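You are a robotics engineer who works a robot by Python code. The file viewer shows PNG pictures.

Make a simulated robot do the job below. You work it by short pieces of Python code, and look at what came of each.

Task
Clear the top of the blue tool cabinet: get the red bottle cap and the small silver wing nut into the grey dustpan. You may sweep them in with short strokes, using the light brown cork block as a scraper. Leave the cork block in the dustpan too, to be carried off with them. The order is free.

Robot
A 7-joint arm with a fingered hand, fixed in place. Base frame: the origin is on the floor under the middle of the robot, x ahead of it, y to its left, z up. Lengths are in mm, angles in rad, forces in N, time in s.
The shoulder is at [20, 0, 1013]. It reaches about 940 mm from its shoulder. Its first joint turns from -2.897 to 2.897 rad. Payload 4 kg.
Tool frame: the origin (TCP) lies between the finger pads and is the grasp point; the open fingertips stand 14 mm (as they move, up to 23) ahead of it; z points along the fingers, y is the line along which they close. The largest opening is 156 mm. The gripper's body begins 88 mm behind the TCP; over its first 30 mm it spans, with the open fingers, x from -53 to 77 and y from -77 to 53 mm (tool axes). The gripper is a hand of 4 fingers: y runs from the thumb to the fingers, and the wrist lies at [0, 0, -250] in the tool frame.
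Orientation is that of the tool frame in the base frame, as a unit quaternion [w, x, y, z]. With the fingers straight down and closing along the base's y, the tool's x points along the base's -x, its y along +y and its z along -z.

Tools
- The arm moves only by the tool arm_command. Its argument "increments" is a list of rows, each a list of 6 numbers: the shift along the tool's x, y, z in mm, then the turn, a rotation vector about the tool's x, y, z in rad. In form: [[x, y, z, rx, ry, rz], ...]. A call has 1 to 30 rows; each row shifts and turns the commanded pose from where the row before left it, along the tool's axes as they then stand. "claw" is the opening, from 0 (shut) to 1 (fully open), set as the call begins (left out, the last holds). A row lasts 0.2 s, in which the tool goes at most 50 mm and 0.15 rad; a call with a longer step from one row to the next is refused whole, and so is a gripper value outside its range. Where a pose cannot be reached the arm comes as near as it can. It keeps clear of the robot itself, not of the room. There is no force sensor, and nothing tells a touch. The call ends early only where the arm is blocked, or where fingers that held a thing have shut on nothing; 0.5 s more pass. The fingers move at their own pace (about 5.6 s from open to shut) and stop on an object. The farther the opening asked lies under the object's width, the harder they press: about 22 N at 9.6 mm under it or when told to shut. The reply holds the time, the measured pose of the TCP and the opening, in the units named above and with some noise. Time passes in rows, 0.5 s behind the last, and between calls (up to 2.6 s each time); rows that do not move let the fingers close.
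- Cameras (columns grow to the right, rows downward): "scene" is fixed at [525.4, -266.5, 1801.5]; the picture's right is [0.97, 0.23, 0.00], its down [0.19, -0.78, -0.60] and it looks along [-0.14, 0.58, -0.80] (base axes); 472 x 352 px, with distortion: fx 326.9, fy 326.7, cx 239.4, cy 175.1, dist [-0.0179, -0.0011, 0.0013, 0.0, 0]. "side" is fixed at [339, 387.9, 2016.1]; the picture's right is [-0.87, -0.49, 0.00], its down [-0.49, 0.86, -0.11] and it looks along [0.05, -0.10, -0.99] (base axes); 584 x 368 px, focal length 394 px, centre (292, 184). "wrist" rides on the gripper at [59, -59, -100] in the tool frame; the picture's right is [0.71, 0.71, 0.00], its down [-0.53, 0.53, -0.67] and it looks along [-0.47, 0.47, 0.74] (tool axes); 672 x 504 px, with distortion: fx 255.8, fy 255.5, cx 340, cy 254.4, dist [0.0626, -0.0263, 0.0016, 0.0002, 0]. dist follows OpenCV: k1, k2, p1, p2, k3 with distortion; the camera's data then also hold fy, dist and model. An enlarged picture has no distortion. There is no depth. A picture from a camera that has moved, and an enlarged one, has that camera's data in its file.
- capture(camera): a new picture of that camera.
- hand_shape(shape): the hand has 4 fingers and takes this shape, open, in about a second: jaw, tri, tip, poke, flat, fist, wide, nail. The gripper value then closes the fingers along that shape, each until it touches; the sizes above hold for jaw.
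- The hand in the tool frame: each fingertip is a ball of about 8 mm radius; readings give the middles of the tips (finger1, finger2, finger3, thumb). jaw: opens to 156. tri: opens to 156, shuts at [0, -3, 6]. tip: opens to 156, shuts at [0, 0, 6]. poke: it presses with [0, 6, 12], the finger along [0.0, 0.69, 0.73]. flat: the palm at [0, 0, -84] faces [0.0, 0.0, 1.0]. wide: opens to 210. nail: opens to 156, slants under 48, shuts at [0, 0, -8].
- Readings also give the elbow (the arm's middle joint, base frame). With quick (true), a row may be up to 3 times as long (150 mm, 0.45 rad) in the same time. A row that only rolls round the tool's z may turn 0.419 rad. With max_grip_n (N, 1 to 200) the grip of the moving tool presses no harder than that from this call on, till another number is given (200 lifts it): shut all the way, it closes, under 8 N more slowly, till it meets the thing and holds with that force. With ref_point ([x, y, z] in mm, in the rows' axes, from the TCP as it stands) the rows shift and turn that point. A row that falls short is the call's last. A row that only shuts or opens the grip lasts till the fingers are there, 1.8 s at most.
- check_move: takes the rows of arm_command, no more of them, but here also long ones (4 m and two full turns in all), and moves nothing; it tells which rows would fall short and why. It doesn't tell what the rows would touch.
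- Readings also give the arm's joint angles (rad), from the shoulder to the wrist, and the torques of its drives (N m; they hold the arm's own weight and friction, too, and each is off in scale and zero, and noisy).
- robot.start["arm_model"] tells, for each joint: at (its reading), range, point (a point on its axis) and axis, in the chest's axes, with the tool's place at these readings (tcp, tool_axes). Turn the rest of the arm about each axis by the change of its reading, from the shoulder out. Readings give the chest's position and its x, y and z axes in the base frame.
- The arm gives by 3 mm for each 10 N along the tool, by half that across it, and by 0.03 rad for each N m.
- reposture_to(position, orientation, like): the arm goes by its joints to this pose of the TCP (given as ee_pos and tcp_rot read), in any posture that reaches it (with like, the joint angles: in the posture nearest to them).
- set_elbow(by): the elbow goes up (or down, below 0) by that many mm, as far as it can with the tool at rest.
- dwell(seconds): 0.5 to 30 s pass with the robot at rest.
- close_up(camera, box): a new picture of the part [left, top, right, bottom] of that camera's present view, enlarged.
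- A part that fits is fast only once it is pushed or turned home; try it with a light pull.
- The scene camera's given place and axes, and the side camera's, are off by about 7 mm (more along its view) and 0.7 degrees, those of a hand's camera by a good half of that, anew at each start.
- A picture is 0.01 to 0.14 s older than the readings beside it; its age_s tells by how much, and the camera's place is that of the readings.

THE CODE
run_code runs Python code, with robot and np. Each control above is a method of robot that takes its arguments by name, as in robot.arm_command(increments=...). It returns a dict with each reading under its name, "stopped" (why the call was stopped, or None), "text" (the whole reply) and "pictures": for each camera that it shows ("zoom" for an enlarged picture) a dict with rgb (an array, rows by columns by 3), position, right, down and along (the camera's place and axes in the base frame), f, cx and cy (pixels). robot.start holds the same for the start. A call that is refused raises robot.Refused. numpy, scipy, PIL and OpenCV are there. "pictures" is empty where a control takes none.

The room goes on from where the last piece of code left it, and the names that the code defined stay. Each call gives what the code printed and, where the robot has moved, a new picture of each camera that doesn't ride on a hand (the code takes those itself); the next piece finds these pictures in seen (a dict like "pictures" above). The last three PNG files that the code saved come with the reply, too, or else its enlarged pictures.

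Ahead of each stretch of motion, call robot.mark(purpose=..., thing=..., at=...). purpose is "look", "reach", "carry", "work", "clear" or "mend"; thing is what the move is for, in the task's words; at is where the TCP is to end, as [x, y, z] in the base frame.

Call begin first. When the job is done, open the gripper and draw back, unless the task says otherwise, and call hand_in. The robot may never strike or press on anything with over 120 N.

Request:
begin()

```text
The code runs in /workdir/runs/start0.
time: 0.0
ee_pos: [29.7, 408.5, 1202.9]
tcp_rot: [0.0, 0.001, 1.0, 0.0]
finger_gap: 155.8
shape: jaw
fingertips: [[86.0, -0.2, 6.1], [0.9, 85.5, 5.8], [-86.5, 0.3, 5.7], [0.1, -85.9, 5.6]]
joint angles: [-0.438, 0.562, 1.787, 1.271, 2.55, -1.939, -2.686]
joint torques: [-0.53, -8.94, 5.06, -6.63, 0.03, -0.08, 0.08]
elbow: [155.8, 102.4, 1294.8]
chest position: [0.1, -0.3, 1012.3]
chest axes: [[1.0, 0.0, 0.0], [0.0, 1.0, 0.0], [0.0, 0.0, 1.0]]
at 0 s; pictures: scene, side
```

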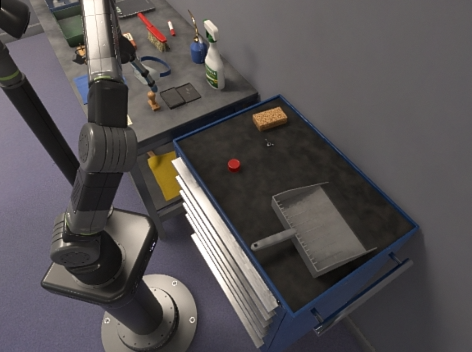

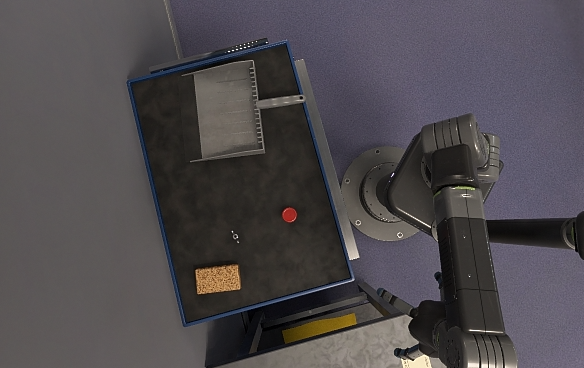

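```python
import numpy as np, cv2
from PIL import Image
print(robot.start.keys())
print(robot.start['arm_model'])
for k,v in robot.start['pictures'].items():
    print(k,{a:b for a,b in v.items() if a!='rgb'})
def sv(p,n): Image.fromarray(np.asarray(p['rgb']).astype(np.uint8)).save(n)
r=robot.close_up(camera='side',box=[110,20,380,340]); z1=r['pictures']['zoom']; sv(z1,'a.png'); print({a:b for a,b in z1.items() if a!='rgb'}, z1['rgb'].shape)
r=robot.close_up(camera='scene',box=[160,80,430,330]); z2=r['pictures']['zoom']; sv(z2,'b.png'); print({a:b for a,b in z2.items() if a!='rgb'}, z2['rgb'].shape)
r=robot.capture(camera='wrist'); w0=r['pictures']['wrist']; sv(w0,'c.png'); print({a:b for a,b in w0.items() if a!='rgb'})
```

```text
dict_keys(['stopped', 'text', 'time', 'ee_pos', 'tcp_rot', 'finger_gap', 'shape', 'fingertips', 'joint angles', 'joint torques', 'elbow', 'chest position', 'chest axes', 'pictures', 'arm_model'])
{'at': [-0.4379, 0.56252, 1.78757, 1.27025, 2.54958, -1.93924, -2.68641], 'range': [[-2.86234, 2.86234], [-1.46608, 2.05949], [-2.56563, 2.56563], [0.03491, 2.56563], [-2.86234, 2.86234], [-2.00713, 0.95993], [-3.00197, 3.00197]], 'point': [[20.0, 0.0, -164.7], [20.0, 0.0, 0.0], [67.2, 22.1, 82.6], [155.7, 103.7, 279.8], [131.5, 200.6, 350.6], [30.0, 408.2, 439.7], [30.0, 408.2, 369.7]], 'axis': [[0.0, 0.0, -1.0], [-0.424, 0.9057, 0.0], [0.483, 0.2261, 0.8459], [-0.657, -0.545, 0.5209], [-0.4099, 0.8381, 0.3599], [0.8983, 0.4394, -0.0003], [-0.0002, -0.0003, -1.0]], 'slides': [False, False, False, False, False, False, False], 'tcp': [30.0, 408.1, 189.4], 'tool_axes': [[-1.0, 0.0003, 0.0002], [0.0003, 1.0, -0.0003], [-0.0002, -0.0003, -1.0]]}
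scene {'position': array([ 525.4, -266.5, 1801.5]), 'right': array([0.9728, 0.2317, 0.    ]), 'down': array([ 0.1861, -0.7812, -0.5959]), 'along': array([-0.1381,  0.5797, -0.8031]), 'f': 326.9, 'cx': 239.4, 'cy': 175.1, 'fy': 326.7, 'dist': array([-0.0179, -0.0011,  0.0013,  0.    ,  0.    ]), 'model': 'radial', 'age_s': 0.127}
wrist {'position': array([ -28.6,  348.1, 1303.2]), 'right': array([-0.7078,  0.7064, -0.0019]), 'down': array([0.525 , 0.5279, 0.6676]), 'along': array([ 0.4725,  0.4716, -0.7445]), 'f': 255.8, 'cx': 340.0, 'cy': 254.4, 'fy': 255.5, 'dist': array([ 0.0626, -0.0263,  0.0016,  0.0002,  0.    ]), 'model': 'radial', 'age_s': 0.113}
side {'position': array([ 339. ,  387.9, 2016.1]), 'right': array([-0.8702, -0.4928,  0.    ]), 'down': array([-0.4898,  0.8649, -0.11  ]), 'along': array([ 0.0542, -0.0957, -0.9939]), 'f': 393.5, 'cx': 292.0, 'cy': 184.0, 'age_s': 0.124}
{'position': array([ 339. ,  387.9, 2016.1]), 'right': array([-0.8702, -0.4928,  0.    ]), 'down': array([-0.4898,  0.8649, -0.11  ]), 'along': array([ 0.0542, -0.0957, -0.9939]), 'f': 452.5, 'cx': 335.8, 'cy': 188.6, 'age_s': 0.124} (368, 584, 3)
{'position': array([ 525.4, -266.5, 1801.5]), 'right': array([0.9728, 0.2317, 0.    ]), 'down': array([ 0.1861, -0.7812, -0.5959]), 'along': array([-0.1381,  0.5797, -0.8031]), 'f': 454.5, 'cx': 157.6, 'cy': 133.6, 'age_s': 0.127} (351, 472, 3)
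{'position': array([ -28.6,  348.1, 1303.2]), 'right': array([-0.7078,  0.7064, -0.0019]), 'down': array([0.525 , 0.5279, 0.6676]), 'along': array([ 0.4725,  0.4716, -0.7445]), 'f': 255.8, 'cx': 340.0, 'cy': 254.4, 'fy': 255.5, 'dist': array([ 0.0626, -0.0263,  0.0016,  0.0002,  0.    ]), 'model': 'radial', 'age_s': 0.113}
at 0 s; pictures: a.png, b.png, c.png
```

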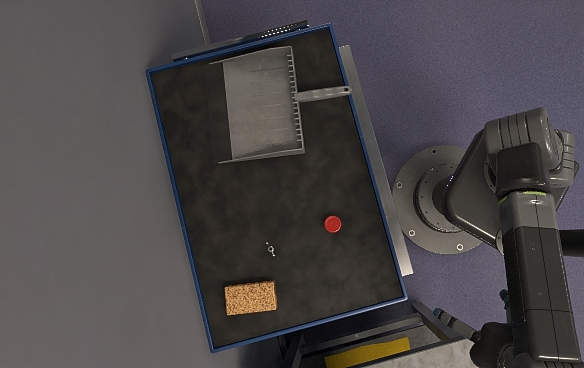

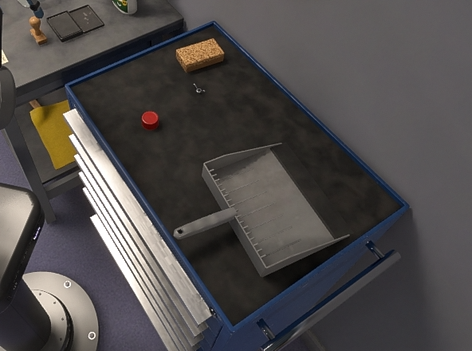

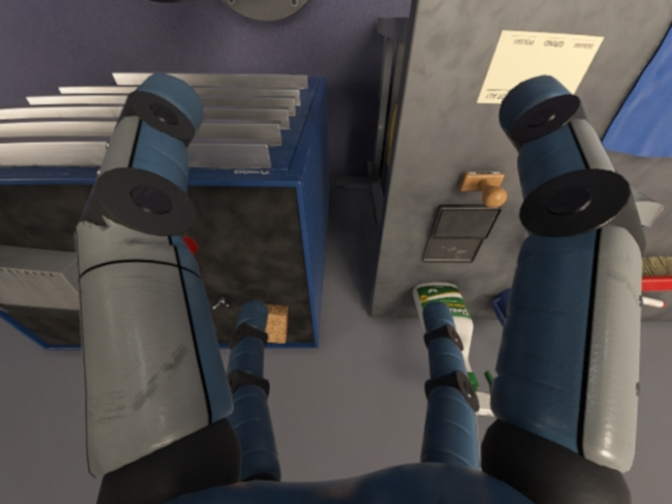

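```python
def zoom(cam,box,n=None,s=2):
    p=robot.close_up(camera=cam,box=box)['pictures']['zoom']
    if n:
        im=Image.fromarray(np.asarray(p['rgb']).astype(np.uint8)); im=im.resize((im.width*s,im.height*s),Image.BICUBIC); im.save(n)
    return p
sA=zoom('side',[175,195,335,300],'a.png')
cA=zoom('scene',[210,95,320,177],'b.png')
sB=zoom('side',[150,45,340,170],'c.png')
for p in (sA,cA,sB): print(p['f'],p['cx'],p['cy'],p['rgb'].shape)
```

```text
1379.0 421.7 -38.6 (368, 584, 3)
1392.8 126.3 342.7 (351, 472, 3)
1158.3 430.4 409.2 (368, 584, 3)
at 0 s; pictures: a.png, b.png, c.png
```

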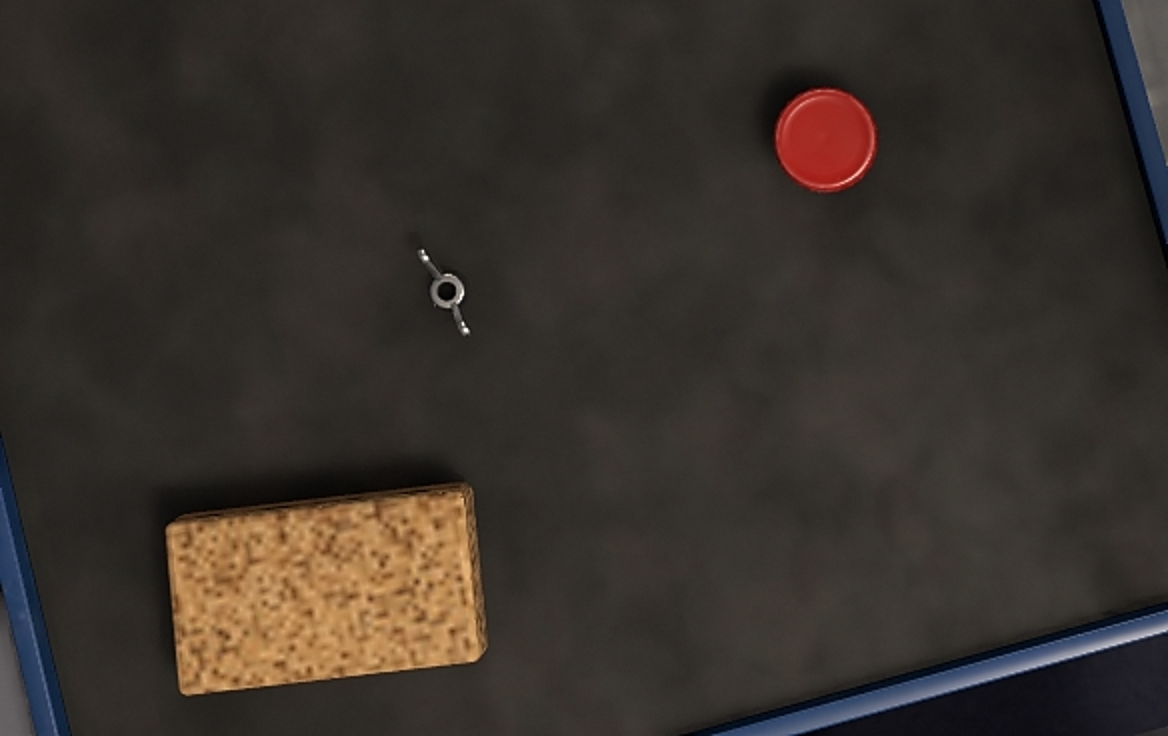

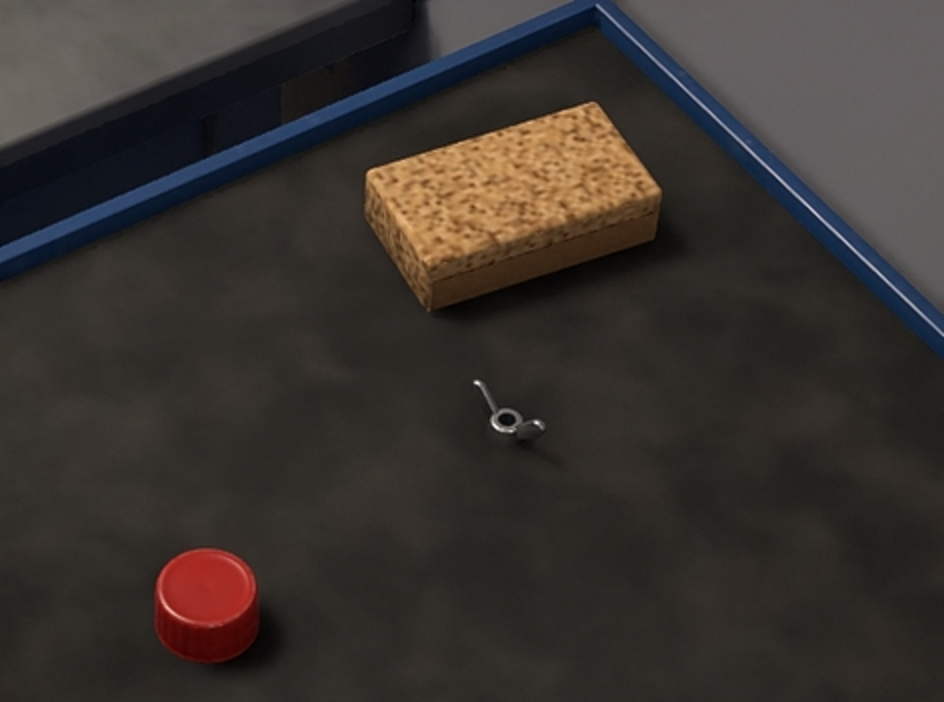

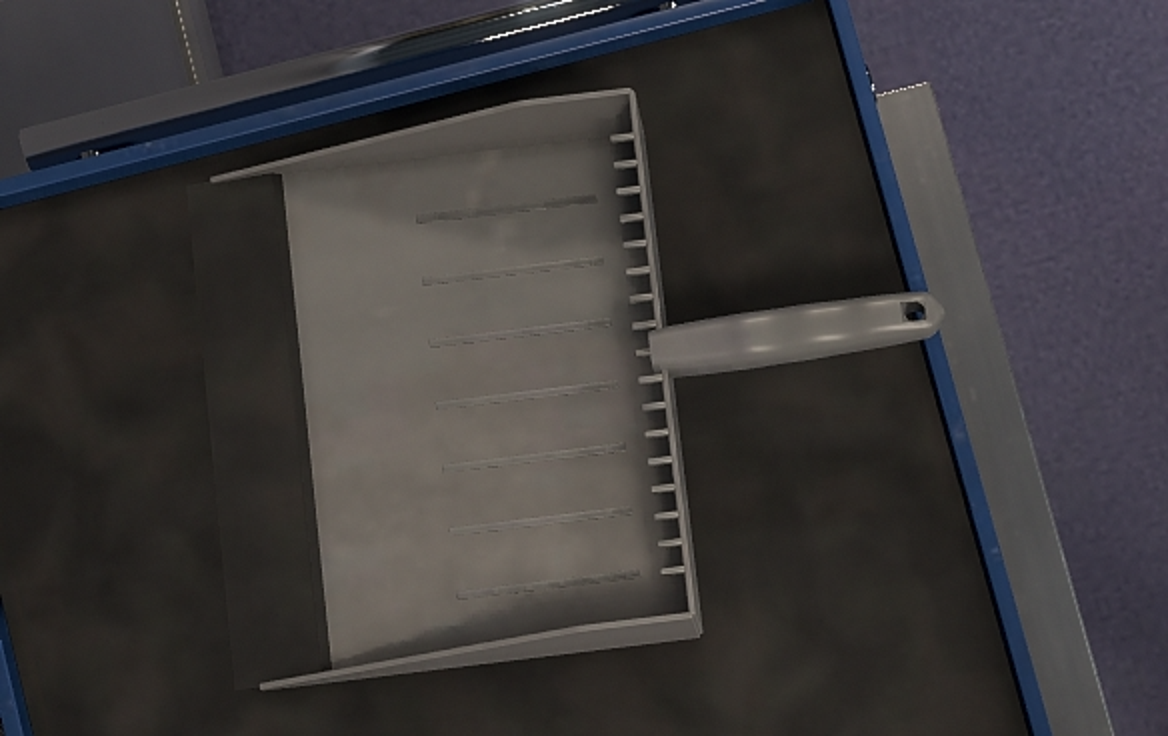

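```python
cB=zoom('scene',[240,170,390,290],'a.png')
sC=zoom('side',[110,20,380,340],'b.png',3)
cC=zoom('scene',[160,80,430,330],'c.png',3)
for p in (cB,sC,cC): print(p['f'],p['cx'],p['cy'],p['rgb'].shape)
```

```text
951.0 14.8 15.0 (351, 472, 3)
452.5 335.8 188.6 (368, 584, 3)
454.5 157.6 133.6 (351, 472, 3)
at 0 s; pictures: a.png, b.png, c.png
```

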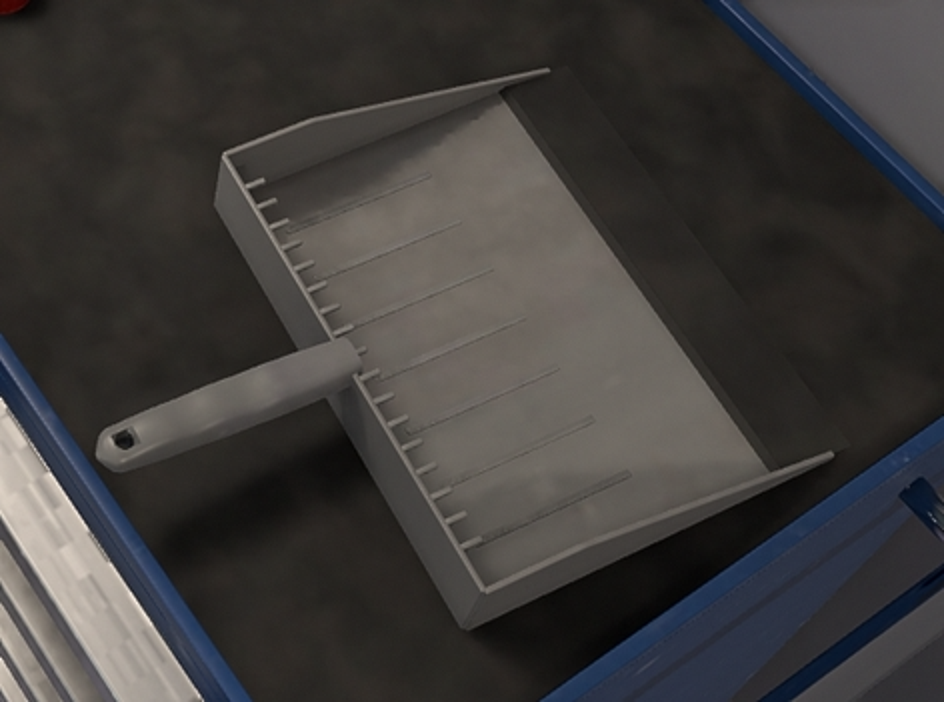

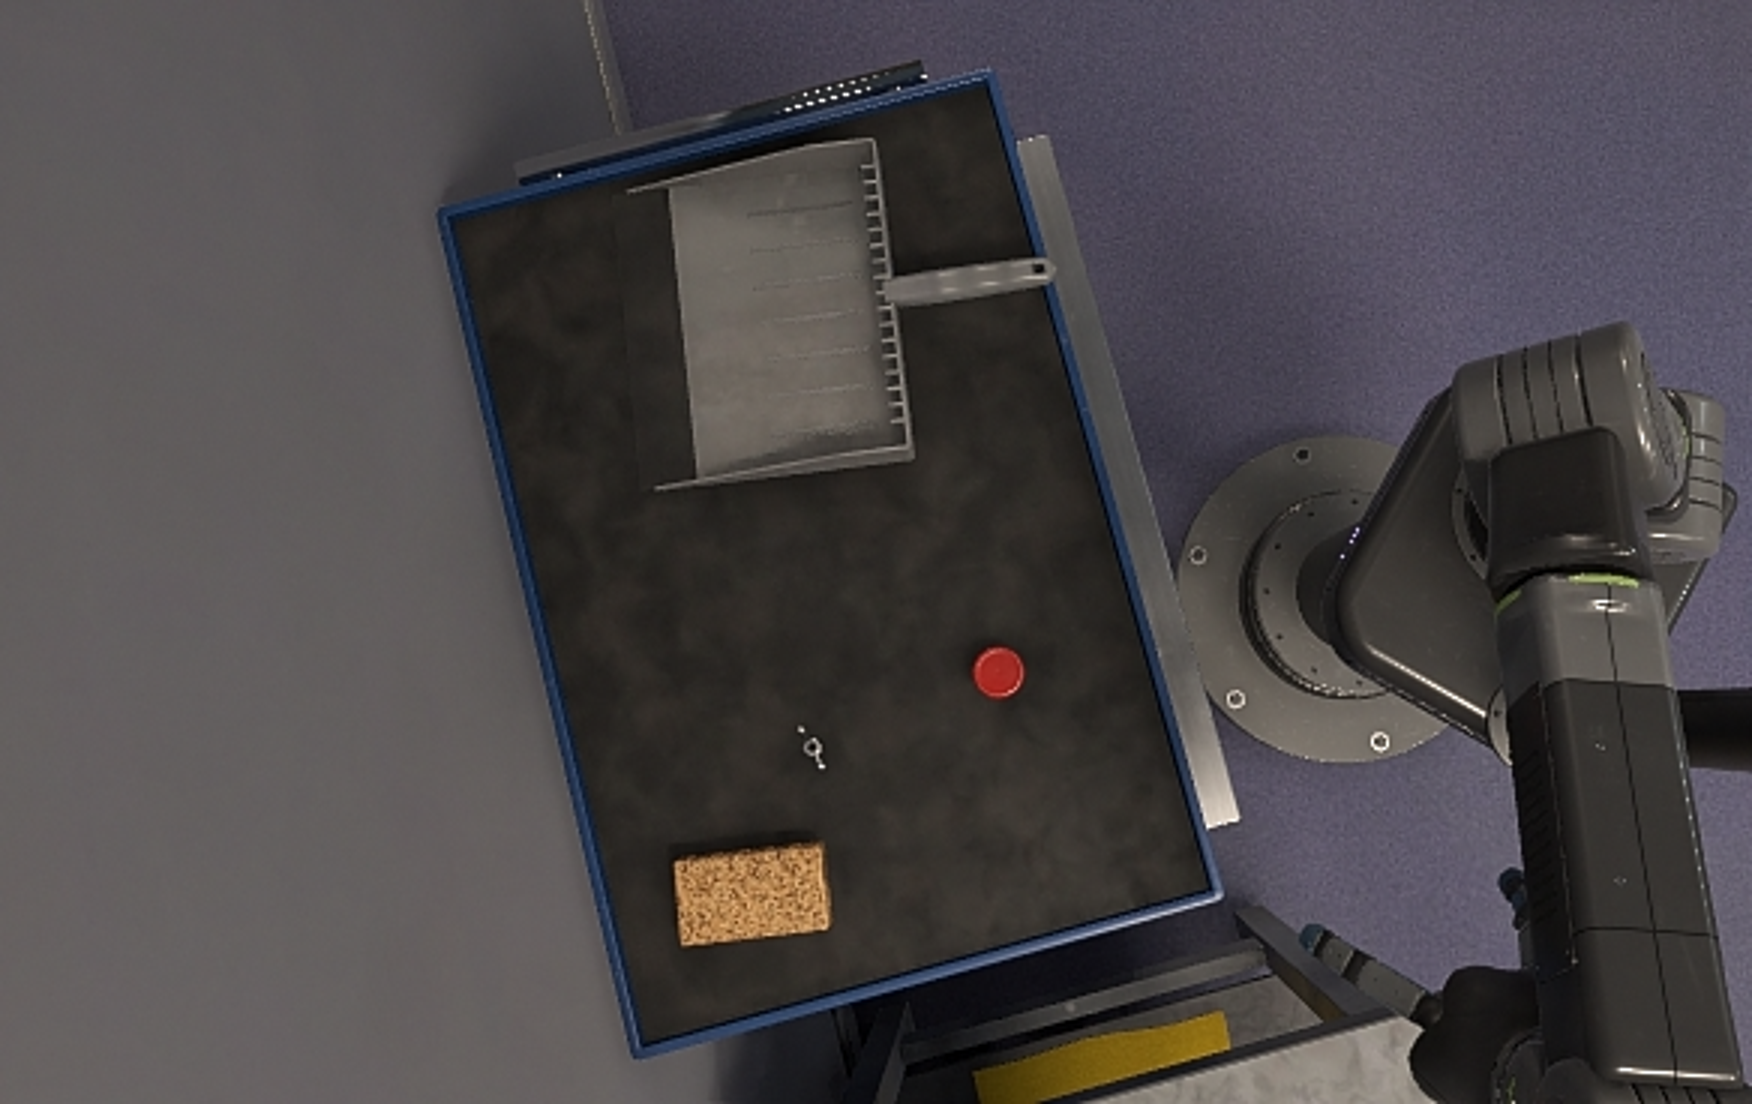

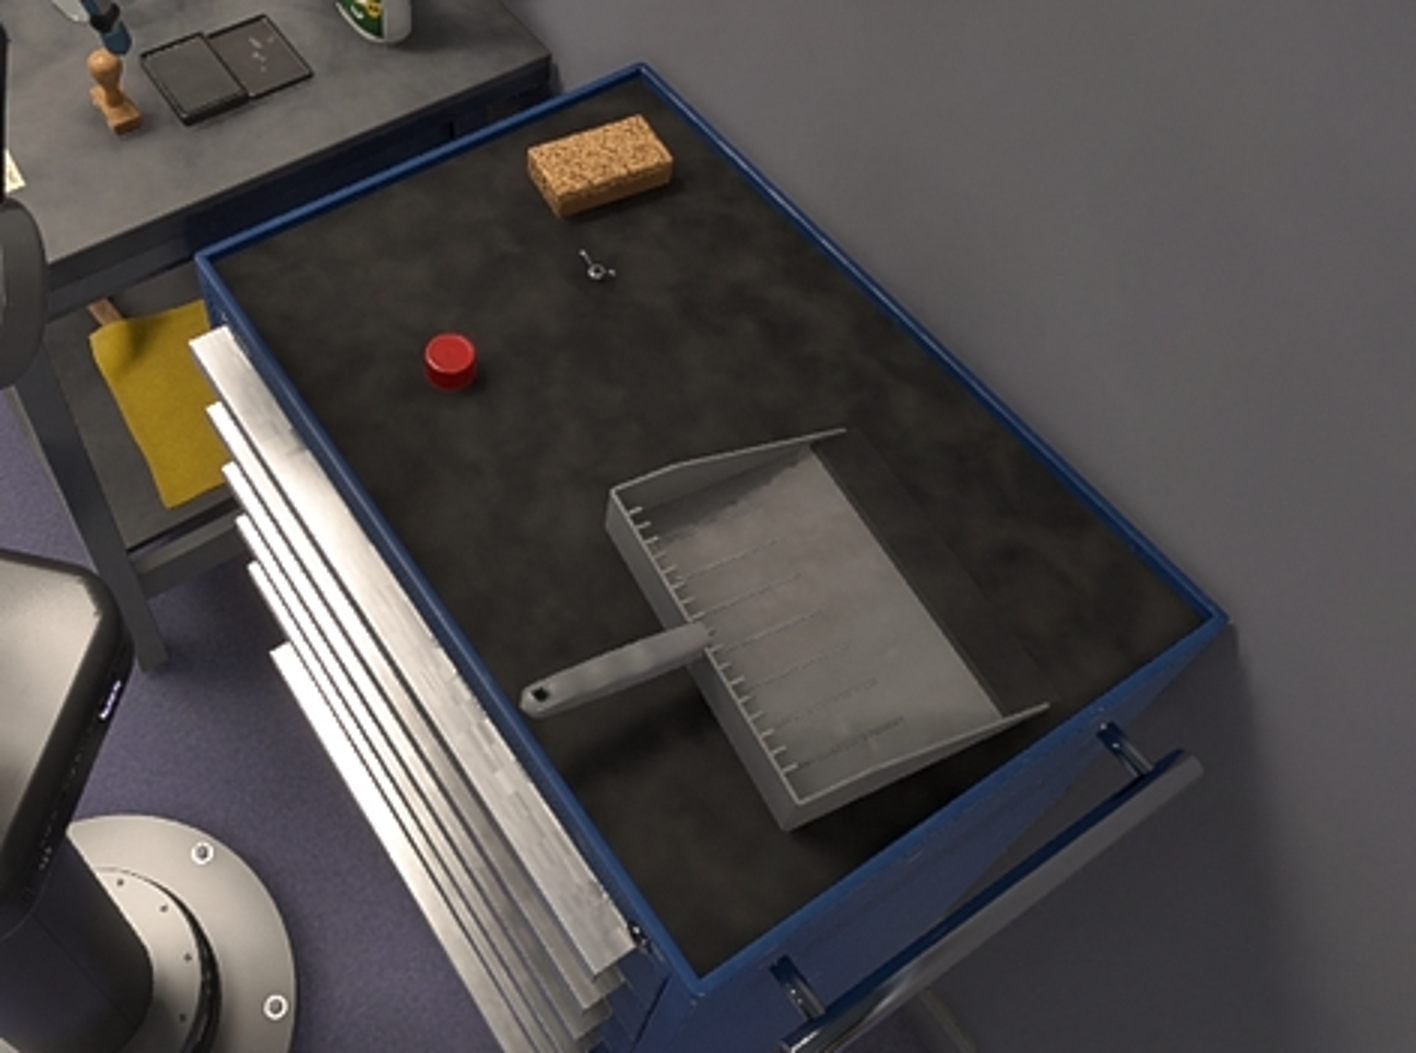

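```python
def ray(p,u,v,s=1):
    u=(u+0.5)/s-0.5; v=(v+0.5)/s-0.5
    x=(u-p['cx'])/p['f']; y=(v-p['cy'])/p.get('fy',p['f'])
    if 'dist' in p and p['dist'] is not None:
        K=np.array([[p['f'],0,p['cx']],[0,p.get('fy',p['f']),p['cy']],[0,0,1]])
        x,y=cv2.undistortPoints(np.array([[[u,v]]],float),K,np.array(p['dist']))[0,0]
    d=x*np.array(p['right'])+y*np.array(p['down'])+np.array(p['along'])
    return np.array(p['position'],float),d/np.linalg.norm(d)
def tri(*rs):
    A=np.zeros((3,3));b=np.zeros(3)
    for o,d in rs:
        M=np.eye(3)-np.outer(d,d);A+=M;b+=M@o
    X=np.linalg.solve(A,b)
    return X,[round(float(np.linalg.norm(np.cross(X-o,d))),1) for o,d in rs]
def onz(r,z):
    o,d=r; return o+d*(z-o[2])/d[2]
np.set_printoptions(precision=1,suppress=True)
P={
'cab_backleft':((sC,637,1053,3),(cC,641,66,3)),
'cab_frontleft':((sC,1219,896,3),(cC,199,256,3)),
'cab_frontright':((sC,990,72,3),(cC,696,992,3)),
'cab_backright':((sC,442,212,3),(cC,1224,618,3)),
'cap_top':((sA,826,139,2),(cA,206,586,2)),
'nut':((sA,447,290,2),(cA,506,419,2)),
'nutw1':((sA,465,331,2),(cA,477,383,2)),
'nutw2':((sA,422,254,2),(cA,540,424,2)),
'cork1':((sA,167,524,2),(cA,660,193,2)),
'cork2':((sA,466,488,2),(cA,428,262,2)),
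'cork3':((sA,479,660,2),(cA,368,172,2)),
'cork4':((sA,181,695,2),(cA,594,101,2)),
'pan_tipL':((sB,261,687,2),(cB,549,71,2)),
'pan_tipR':((sB,212,179,2),(cB,833,455,2)),
'pan_backL':((sB,695,615,2),(cB,225,155,2)),
'pan_backR':((sB,631,91,2),(cB,484,591,2)),
'pan_backLbot':((sB,702,634,2),(cB,215,204,2)),
'pan_lipL':((sB,235,689,2),(cB,567,68,2)),
'pan_lipR':((sB,187,185,2),(cB,850,444,2)),
'pan_floorL':((sB,331,665,2),(cB,500,94,2)),
'hole':((sB,914,311,2),(cB,123,439,2)),
'rib4':((sB,436,406,2),(cB,525,319,2)),
'rib1':((sB,457,597,2),(cB,430,175,2)),
'rib7':((sB,416,219,2),(cB,630,474,2)),
}
for k,(a,b) in P.items(): print(k,*tri(ray(*a),ray(*b)))
```

```text
cab_backleft [450.2 735.2 982.3] [5.8, 5.8]
cab_frontleft [131.8 425.3 972.6] [3.3, 3.3]
cab_frontright [603.8 -50.6 981.7] [0.4, 0.4]
cab_backright [916.2 264.  987.5] [3.5, 3.5]
cap_top [359.4 361.9 988.5] [1.7, 1.7]
nut [453.7 480.  978.4] [3.0, 3.0]
nutw1 [439.6 489.  986.2] [2.8, 2.8]
nutw2 [467.7 472.4 987.2] [2.8, 2.8]
cork1 [496.  600.4 998.7] [4.1, 4.1]
cork2 [ 409.5  536.  1000.8] [2.6, 2.6]
cork3 [374.5 587.  995.8] [3.0, 3.0]
cork4 [460.4 649.7 998.5] [4.1, 4.1]
pan_tipL [660.8 369.3 974.6] [2.4, 2.4]
pan_tipR [803.4 176.3 979. ] [1.9, 1.9]
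pan_backL [ 501.2  249.1 1015.5] [0.3, 0.3]
pan_backR [ 644.7   57.  1019.5] [0.3, 0.3]
pan_backLbot [500.6 248.7 970. ] [1.0, 1.0]
pan_lipL [671.  375.8 971.9] [2.9, 2.9]
pan_lipR [811.9 184.3 978.2] [2.4, 2.4]
pan_floorL [636.6 345.  979.2] [2.9, 2.9]
hole [ 483.4   85.5 1027.2] [0.1, 0.1]
rib4 [659.7 217.2 973.8] [1.6, 1.6]
rib1 [605.6 289.5 973.5] [1.6, 1.6]
rib7 [712.4 145.7 977.3] [1.4, 1.4]
at 0 s; pictures: none, as the robot has not moved
```

```python
wA=zoom('wrist',[170,240,340,368],'a.png')
wB=zoom('wrist',[0,150,340,405],'b.png')
wC=zoom('wrist',[330,150,560,330],'c.png')
for p in (wA,wB,wC): print({a:b for a,b in p.items() if a!='rgb'},p['rgb'].shape)
```

```text
{'position': array([ -28.6,  348.1, 1303.2]), 'right': array([-0.7,  0.7, -0. ]), 'down': array([0.5, 0.5, 0.7]), 'along': array([ 0.5,  0.5, -0.7]), 'f': 1020.3, 'cx': 667.9, 'cy': 57.6, 'age_s': 0.113} (506, 672, 3)
{'position': array([ -28.6,  348.1, 1303.2]), 'right': array([-0.7,  0.7, -0. ]), 'down': array([0.5, 0.5, 0.7]), 'along': array([ 0.5,  0.5, -0.7]), 'f': 514.4, 'cx': 671.1, 'cy': 208.5, 'age_s': 0.113} (506, 672, 3)
{'position': array([ -28.6,  348.1, 1303.2]), 'right': array([-0.7,  0.7, -0. ]), 'down': array([0.5, 0.5, 0.7]), 'along': array([ 0.5,  0.5, -0.7]), 'f': 722.9, 'cx': 48.5, 'cy': 293.0, 'age_s': 0.113} (506, 672, 3)
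at 0 s; pictures: a.png, b.png, c.png
```

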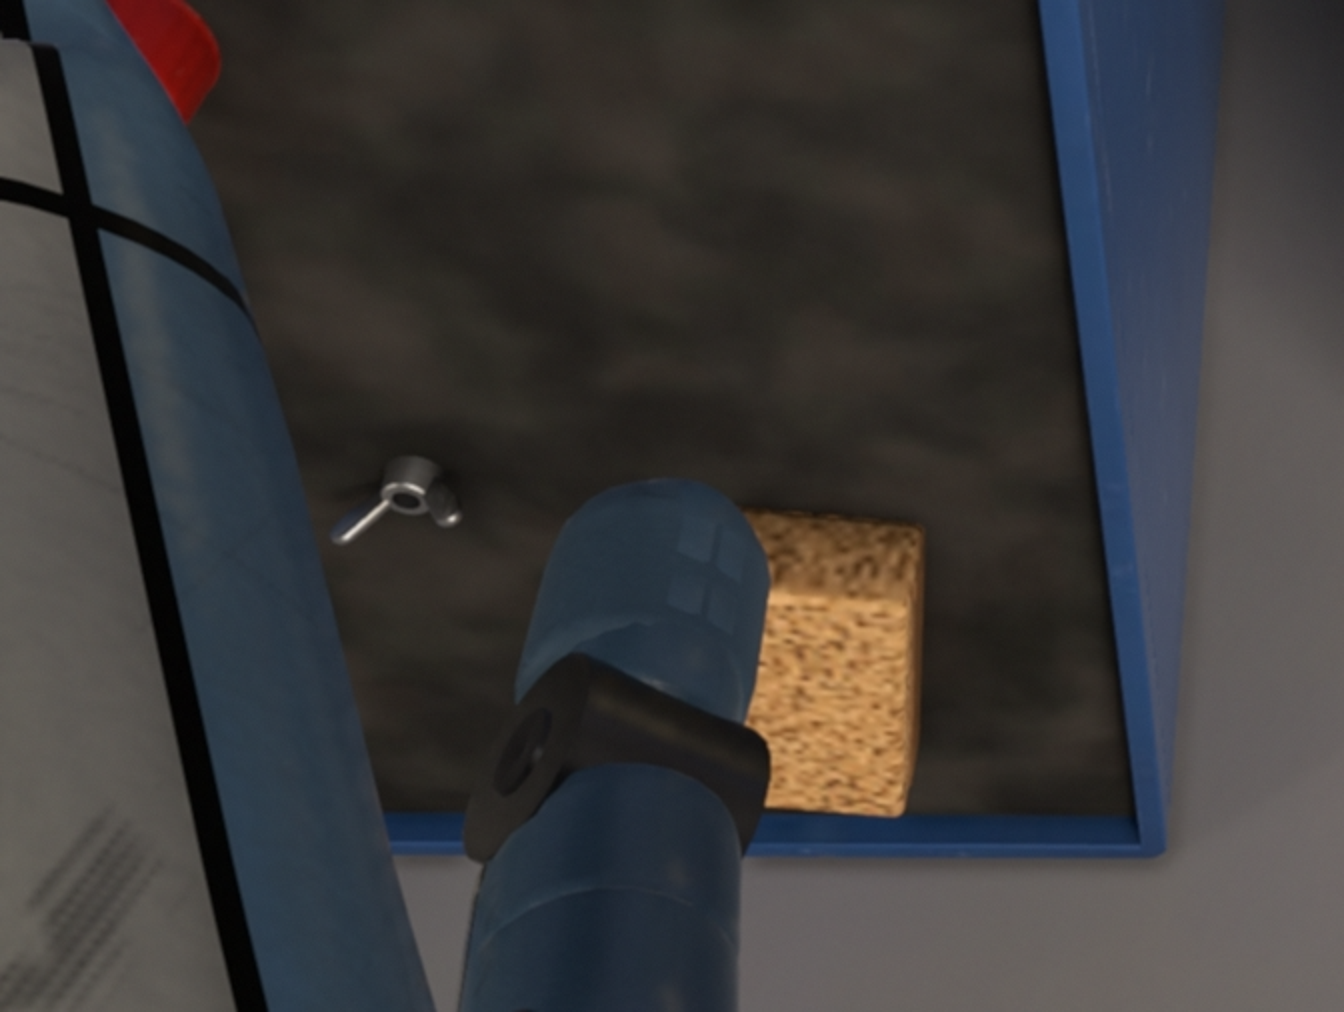

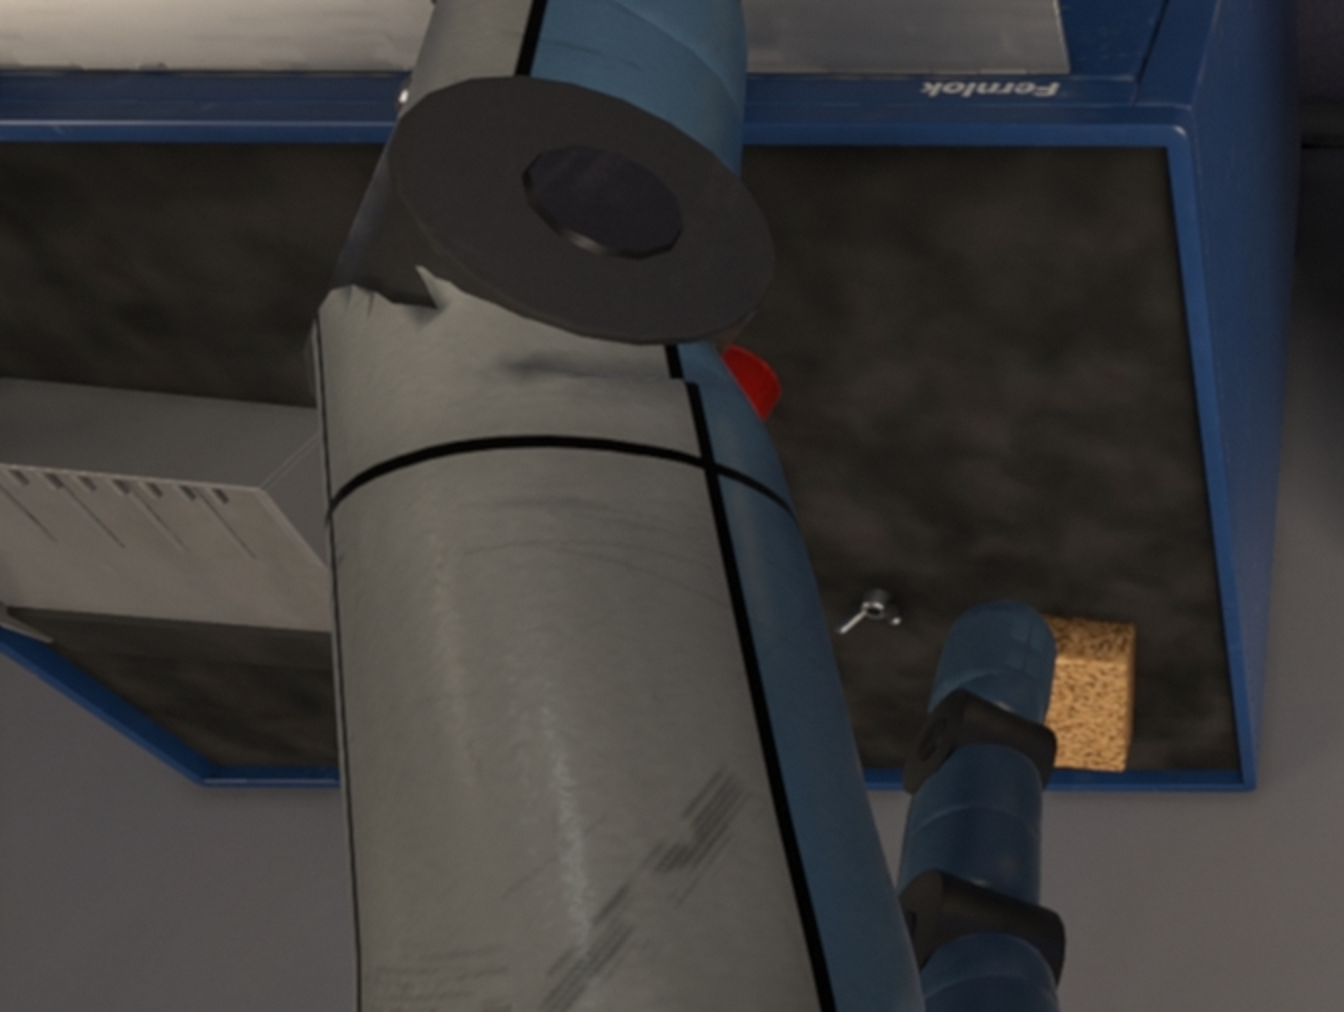

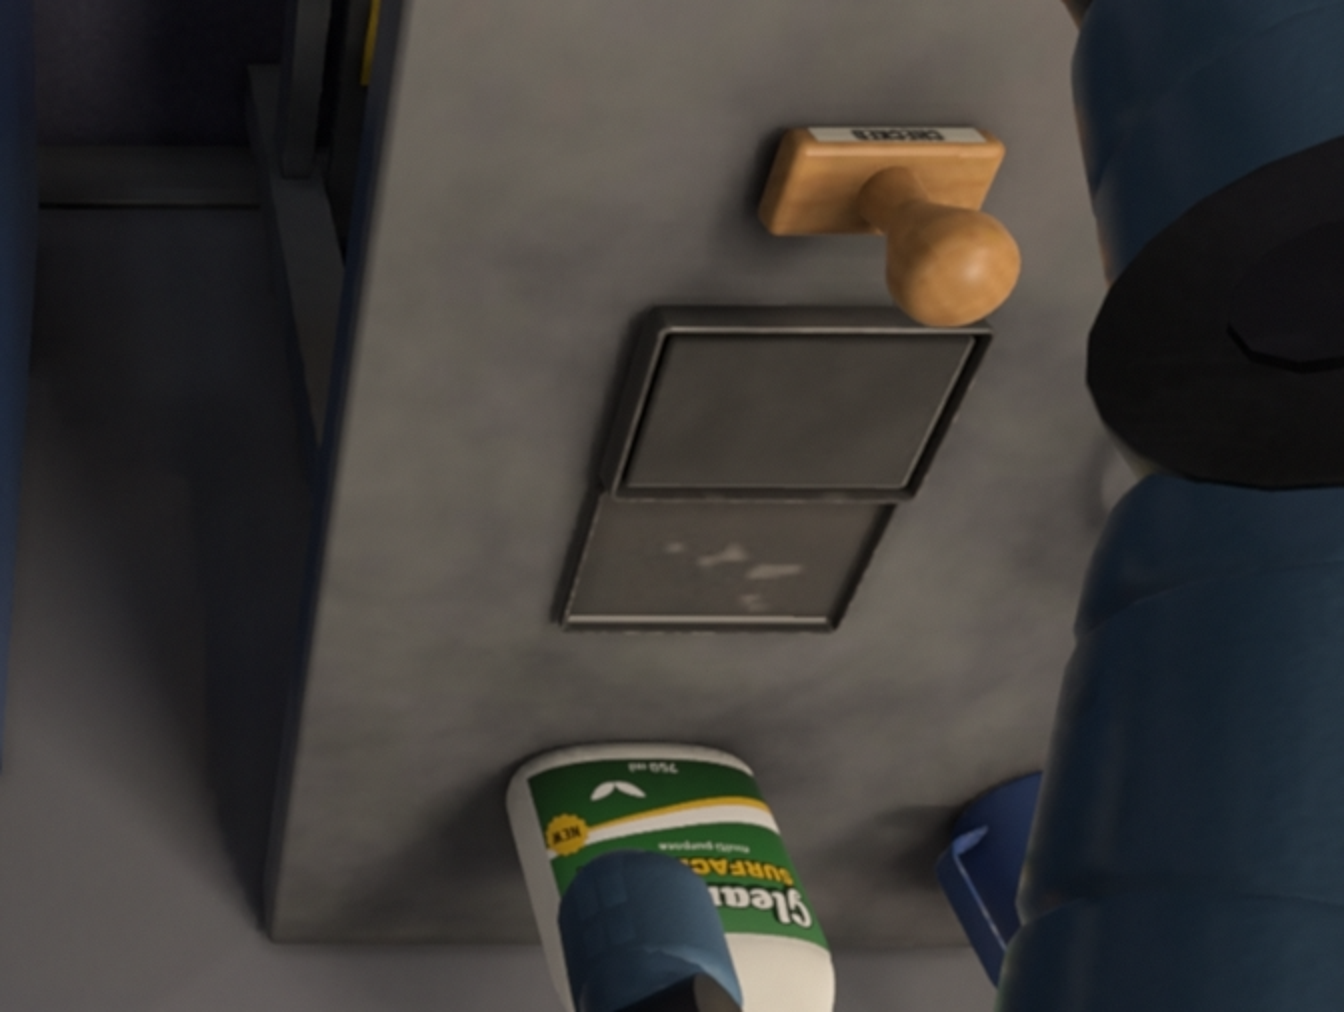

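```python
def proj(p,X):
    d=np.array(X,float)-p['position']; z=d@p['along']
    x=d@p['right']/z; y=d@p['down']/z
    if p.get('dist') is not None:
        k1,k2,p1,p2,k3=p['dist']; r2=x*x+y*y; g=1+k1*r2+k2*r2*r2
        x,y=x*g+2*p1*x*y+p2*(r2+2*x*x), y*g+p1*(r2+2*y*y)+2*p2*x*y
    return np.array([p['cx']+p['f']*x,p['cy']+p.get('fy',p['f'])*y])
S0=robot.start['pictures']['side']; C0=robot.start['pictures']['scene']
def zat(cam,X,k=6,base=None):
    b=base or {'side':S0,'scene':C0}[cam]; H,W=b['rgb'].shape[:2]
    u,v=proj(b,X); w=W/k/2; h=H/k/2
    u=min(max(u,w),W-w); v=min(max(v,h),H-h)
    return robot.close_up(camera=cam,box=[int(round(u-w)),int(round(v-h)),int(round(u+w)),int(round(v+h))])['pictures']['zoom']
def crop(p,X,r=40,s=5,gain=1.6):
    u,v=proj(p,X); u=int(round(u)); v=int(round(v))
    im=Image.fromarray(np.clip(np.asarray(p['rgb'])*gain,0,255).astype(np.uint8)).crop((u-r,v-r,u+r,v+r)).resize((2*r*s,2*r*s),Image.BICUBIC)
    q=dict(p); q['cx']=p['cx']-(u-r); q['cy']=p['cy']-(v-r)
    return im,q
cor={'bl':[450,735,982],'fl':[132,425,975],'fr':[604,-50,982],'br':[916,264,986]}
sheet=Image.new('RGB',(1600,800)); Q={}
for i,(k,X) in enumerate(cor.items()):
    for j,cam in enumerate(('side','scene')):
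        im,q=crop(zat(cam,X),X); sheet.paste(im,(400*i,400*j)); q['cx']+=80*i; q['cy']+=80*j; Q[k,cam]=q
sheet.save('a.png')
sD=zoom('side',[325,140,500,250],'b.png'); cD=zoom('scene',[90,262,210,352],'c.png')
```

```text
at 0 s; pictures: a.png, b.png, c.png
```

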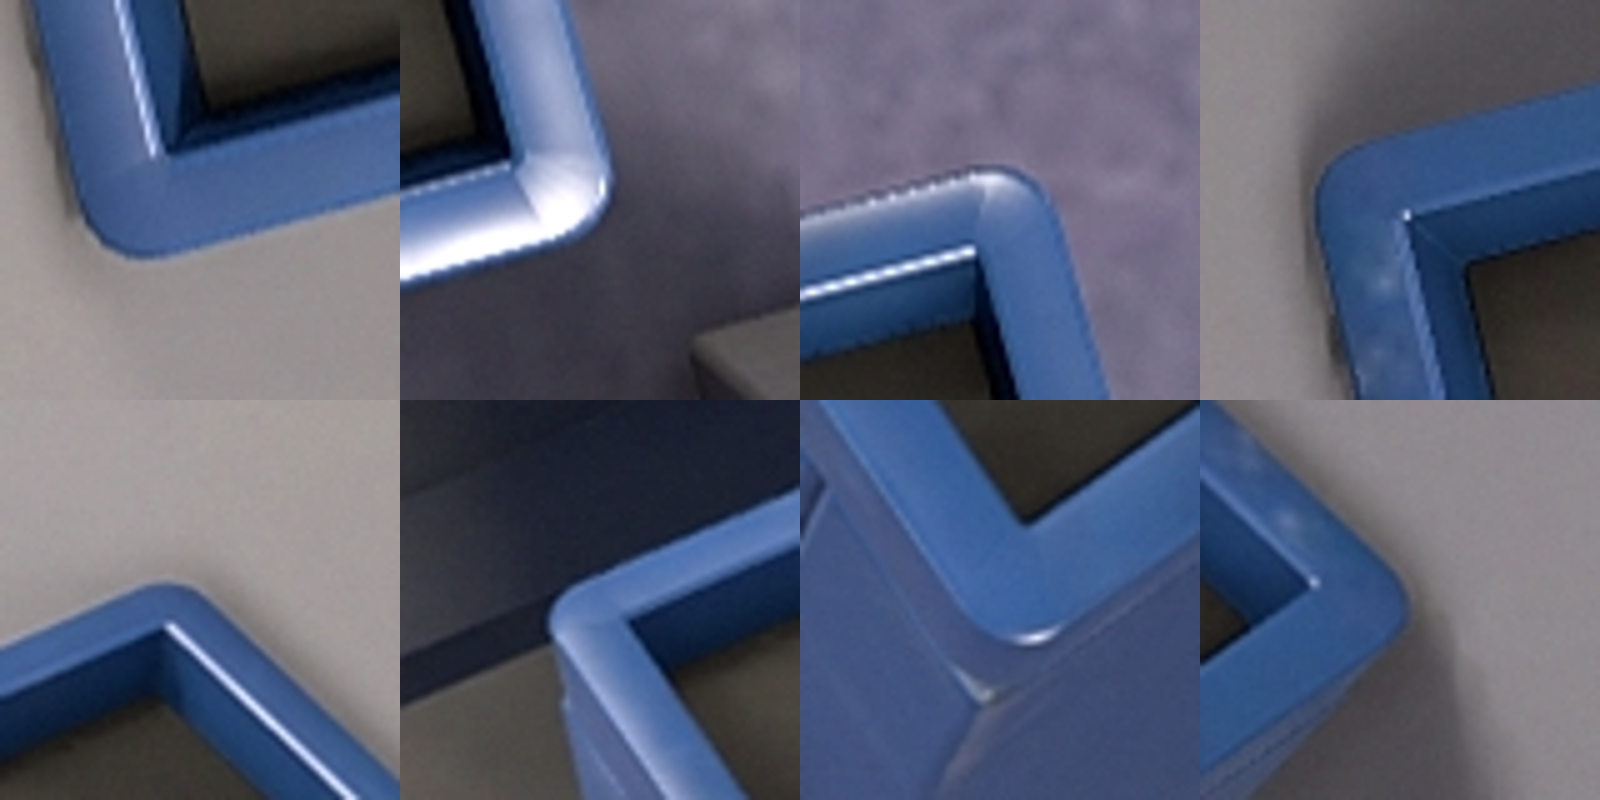

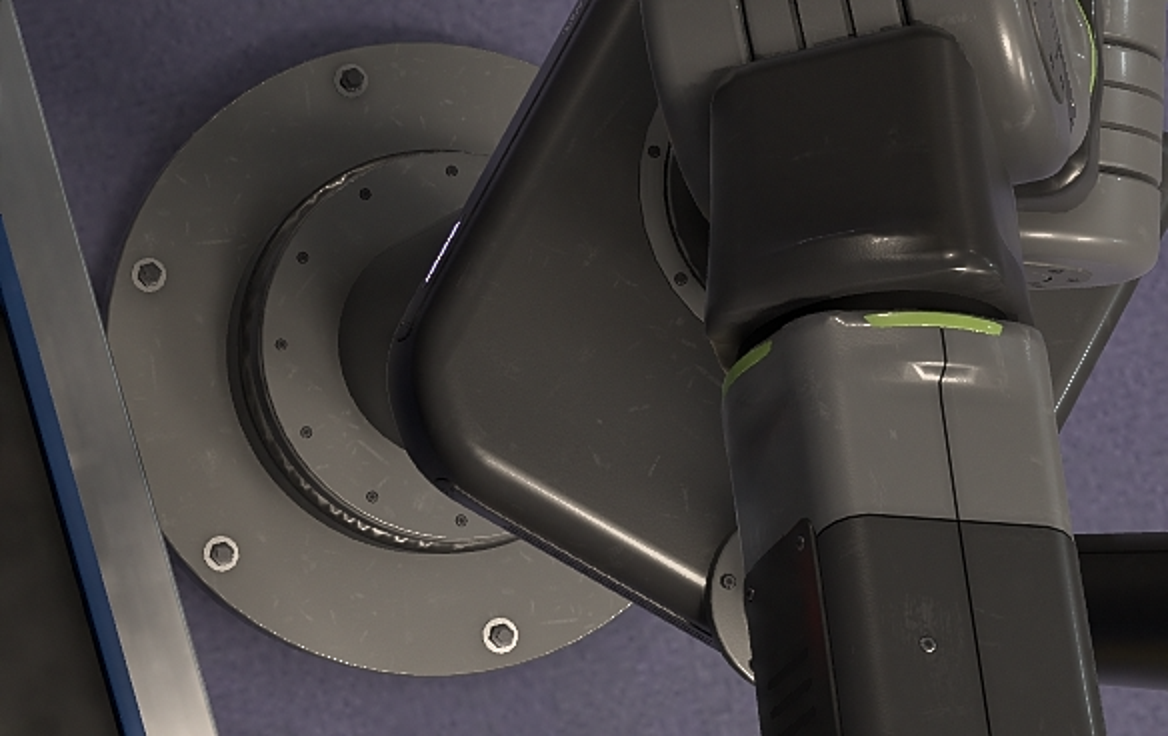

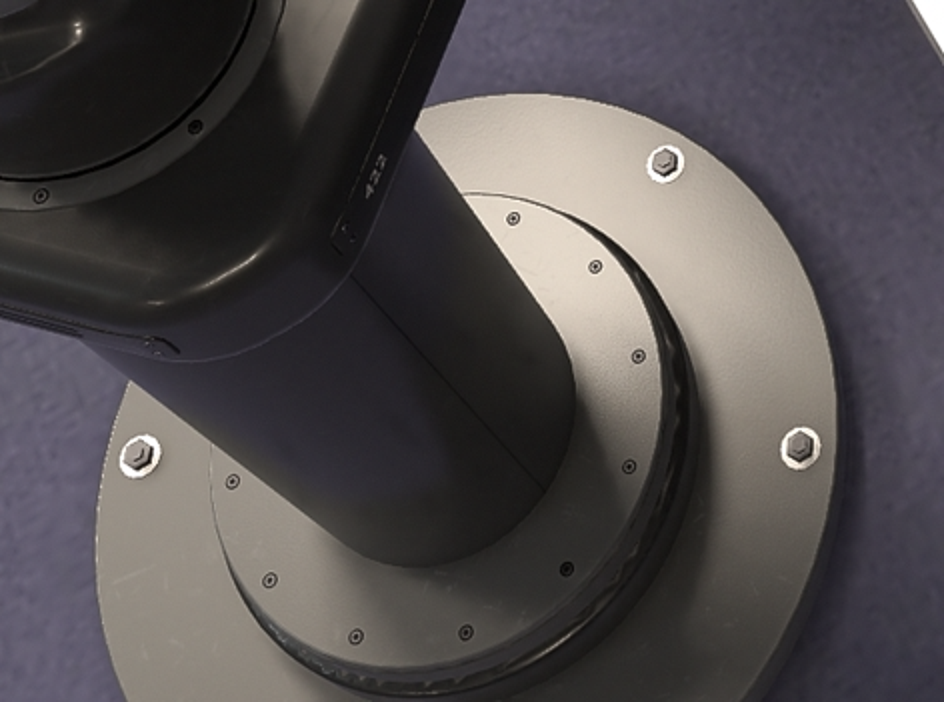

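```python
for uv in [(351,80),(148,274),(220,553),(499,635)]: print('s',onz(ray(sD,*uv,2),20))
for uv in [(665,164),(800,448),(139,456)]: print('c',onz(ray(cD,*uv,2),20))
for uv in [(451,171),(365,193),(302,257),(281,344),(306,432),(372,496),(461,520)]: print('s',onz(ray(sD,*uv,2),70))
for uv in [(513,218),(595,266),(638,356),(628,466),(566,568),(465,632),(355,636),(269,579),(232,481)]: print('c',onz(ray(cD,*uv,2),70))
for uv in [(654,151),(681,279)]: print('s',onz(ray(sD,*uv,2),850))
for uv in [(195,126),(40,195)]: print('c',onz(ray(cD,*uv,2),850))
sheet=Image.new('RGB',(1600,400))
for i,(k,X) in enumerate([('bl',cor['bl']),('fl',cor['fl']),('br',cor['br']),('pbl',[501,249,1016])]):
    im,q=crop(zat('wrist',X,5,w0),X); sheet.paste(im,(400*i,0)); q['cx']+=80*i; Q[k,'wrist']=q
sheet.save('a.png')
wD=zoom('wrist',[190,0,330,105],'b.png')
```

```text
s [ 146.9 -166.7   20. ]
s [210.9  42.9  20. ]
s [ 61.6 202.6  20. ]
s [-150.8  153.    20. ]
c [ 44.9 223.2  20. ]
c [197.4  65.9  20. ]
c [-227.   -40.3   20. ]
s [  53.8 -128.7   70. ]
s [102.  -82.2  70. ]
s [120.2 -16.4  70. ]
s [102.9  48.8  70. ]
s [55.7 97.3 70. ]
s [ -9.2 115.   70. ]
s [-74.8  98.2  70. ]
c [-29.4 150.9  70. ]
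c [ 36.4 133.8  70. ]
c [85.  85.9 70. ]
c [102.6  20.6  70. ]
c [ 85.9 -44.8  70. ]
c [ 38.4 -93.3  70. ]
c [ -27.  -111.2   70. ]
c [-92.8 -93.8  70. ]
c [-140.9  -46.6   70. ]
s [ 92.9  25.4 850. ]
s [ 55.7  70.9 850. ]
c [ 89.2 -32.8 850. ]
c [ 44.5 -70.3 850. ]
at 0 s; pictures: a.png, b.png
```

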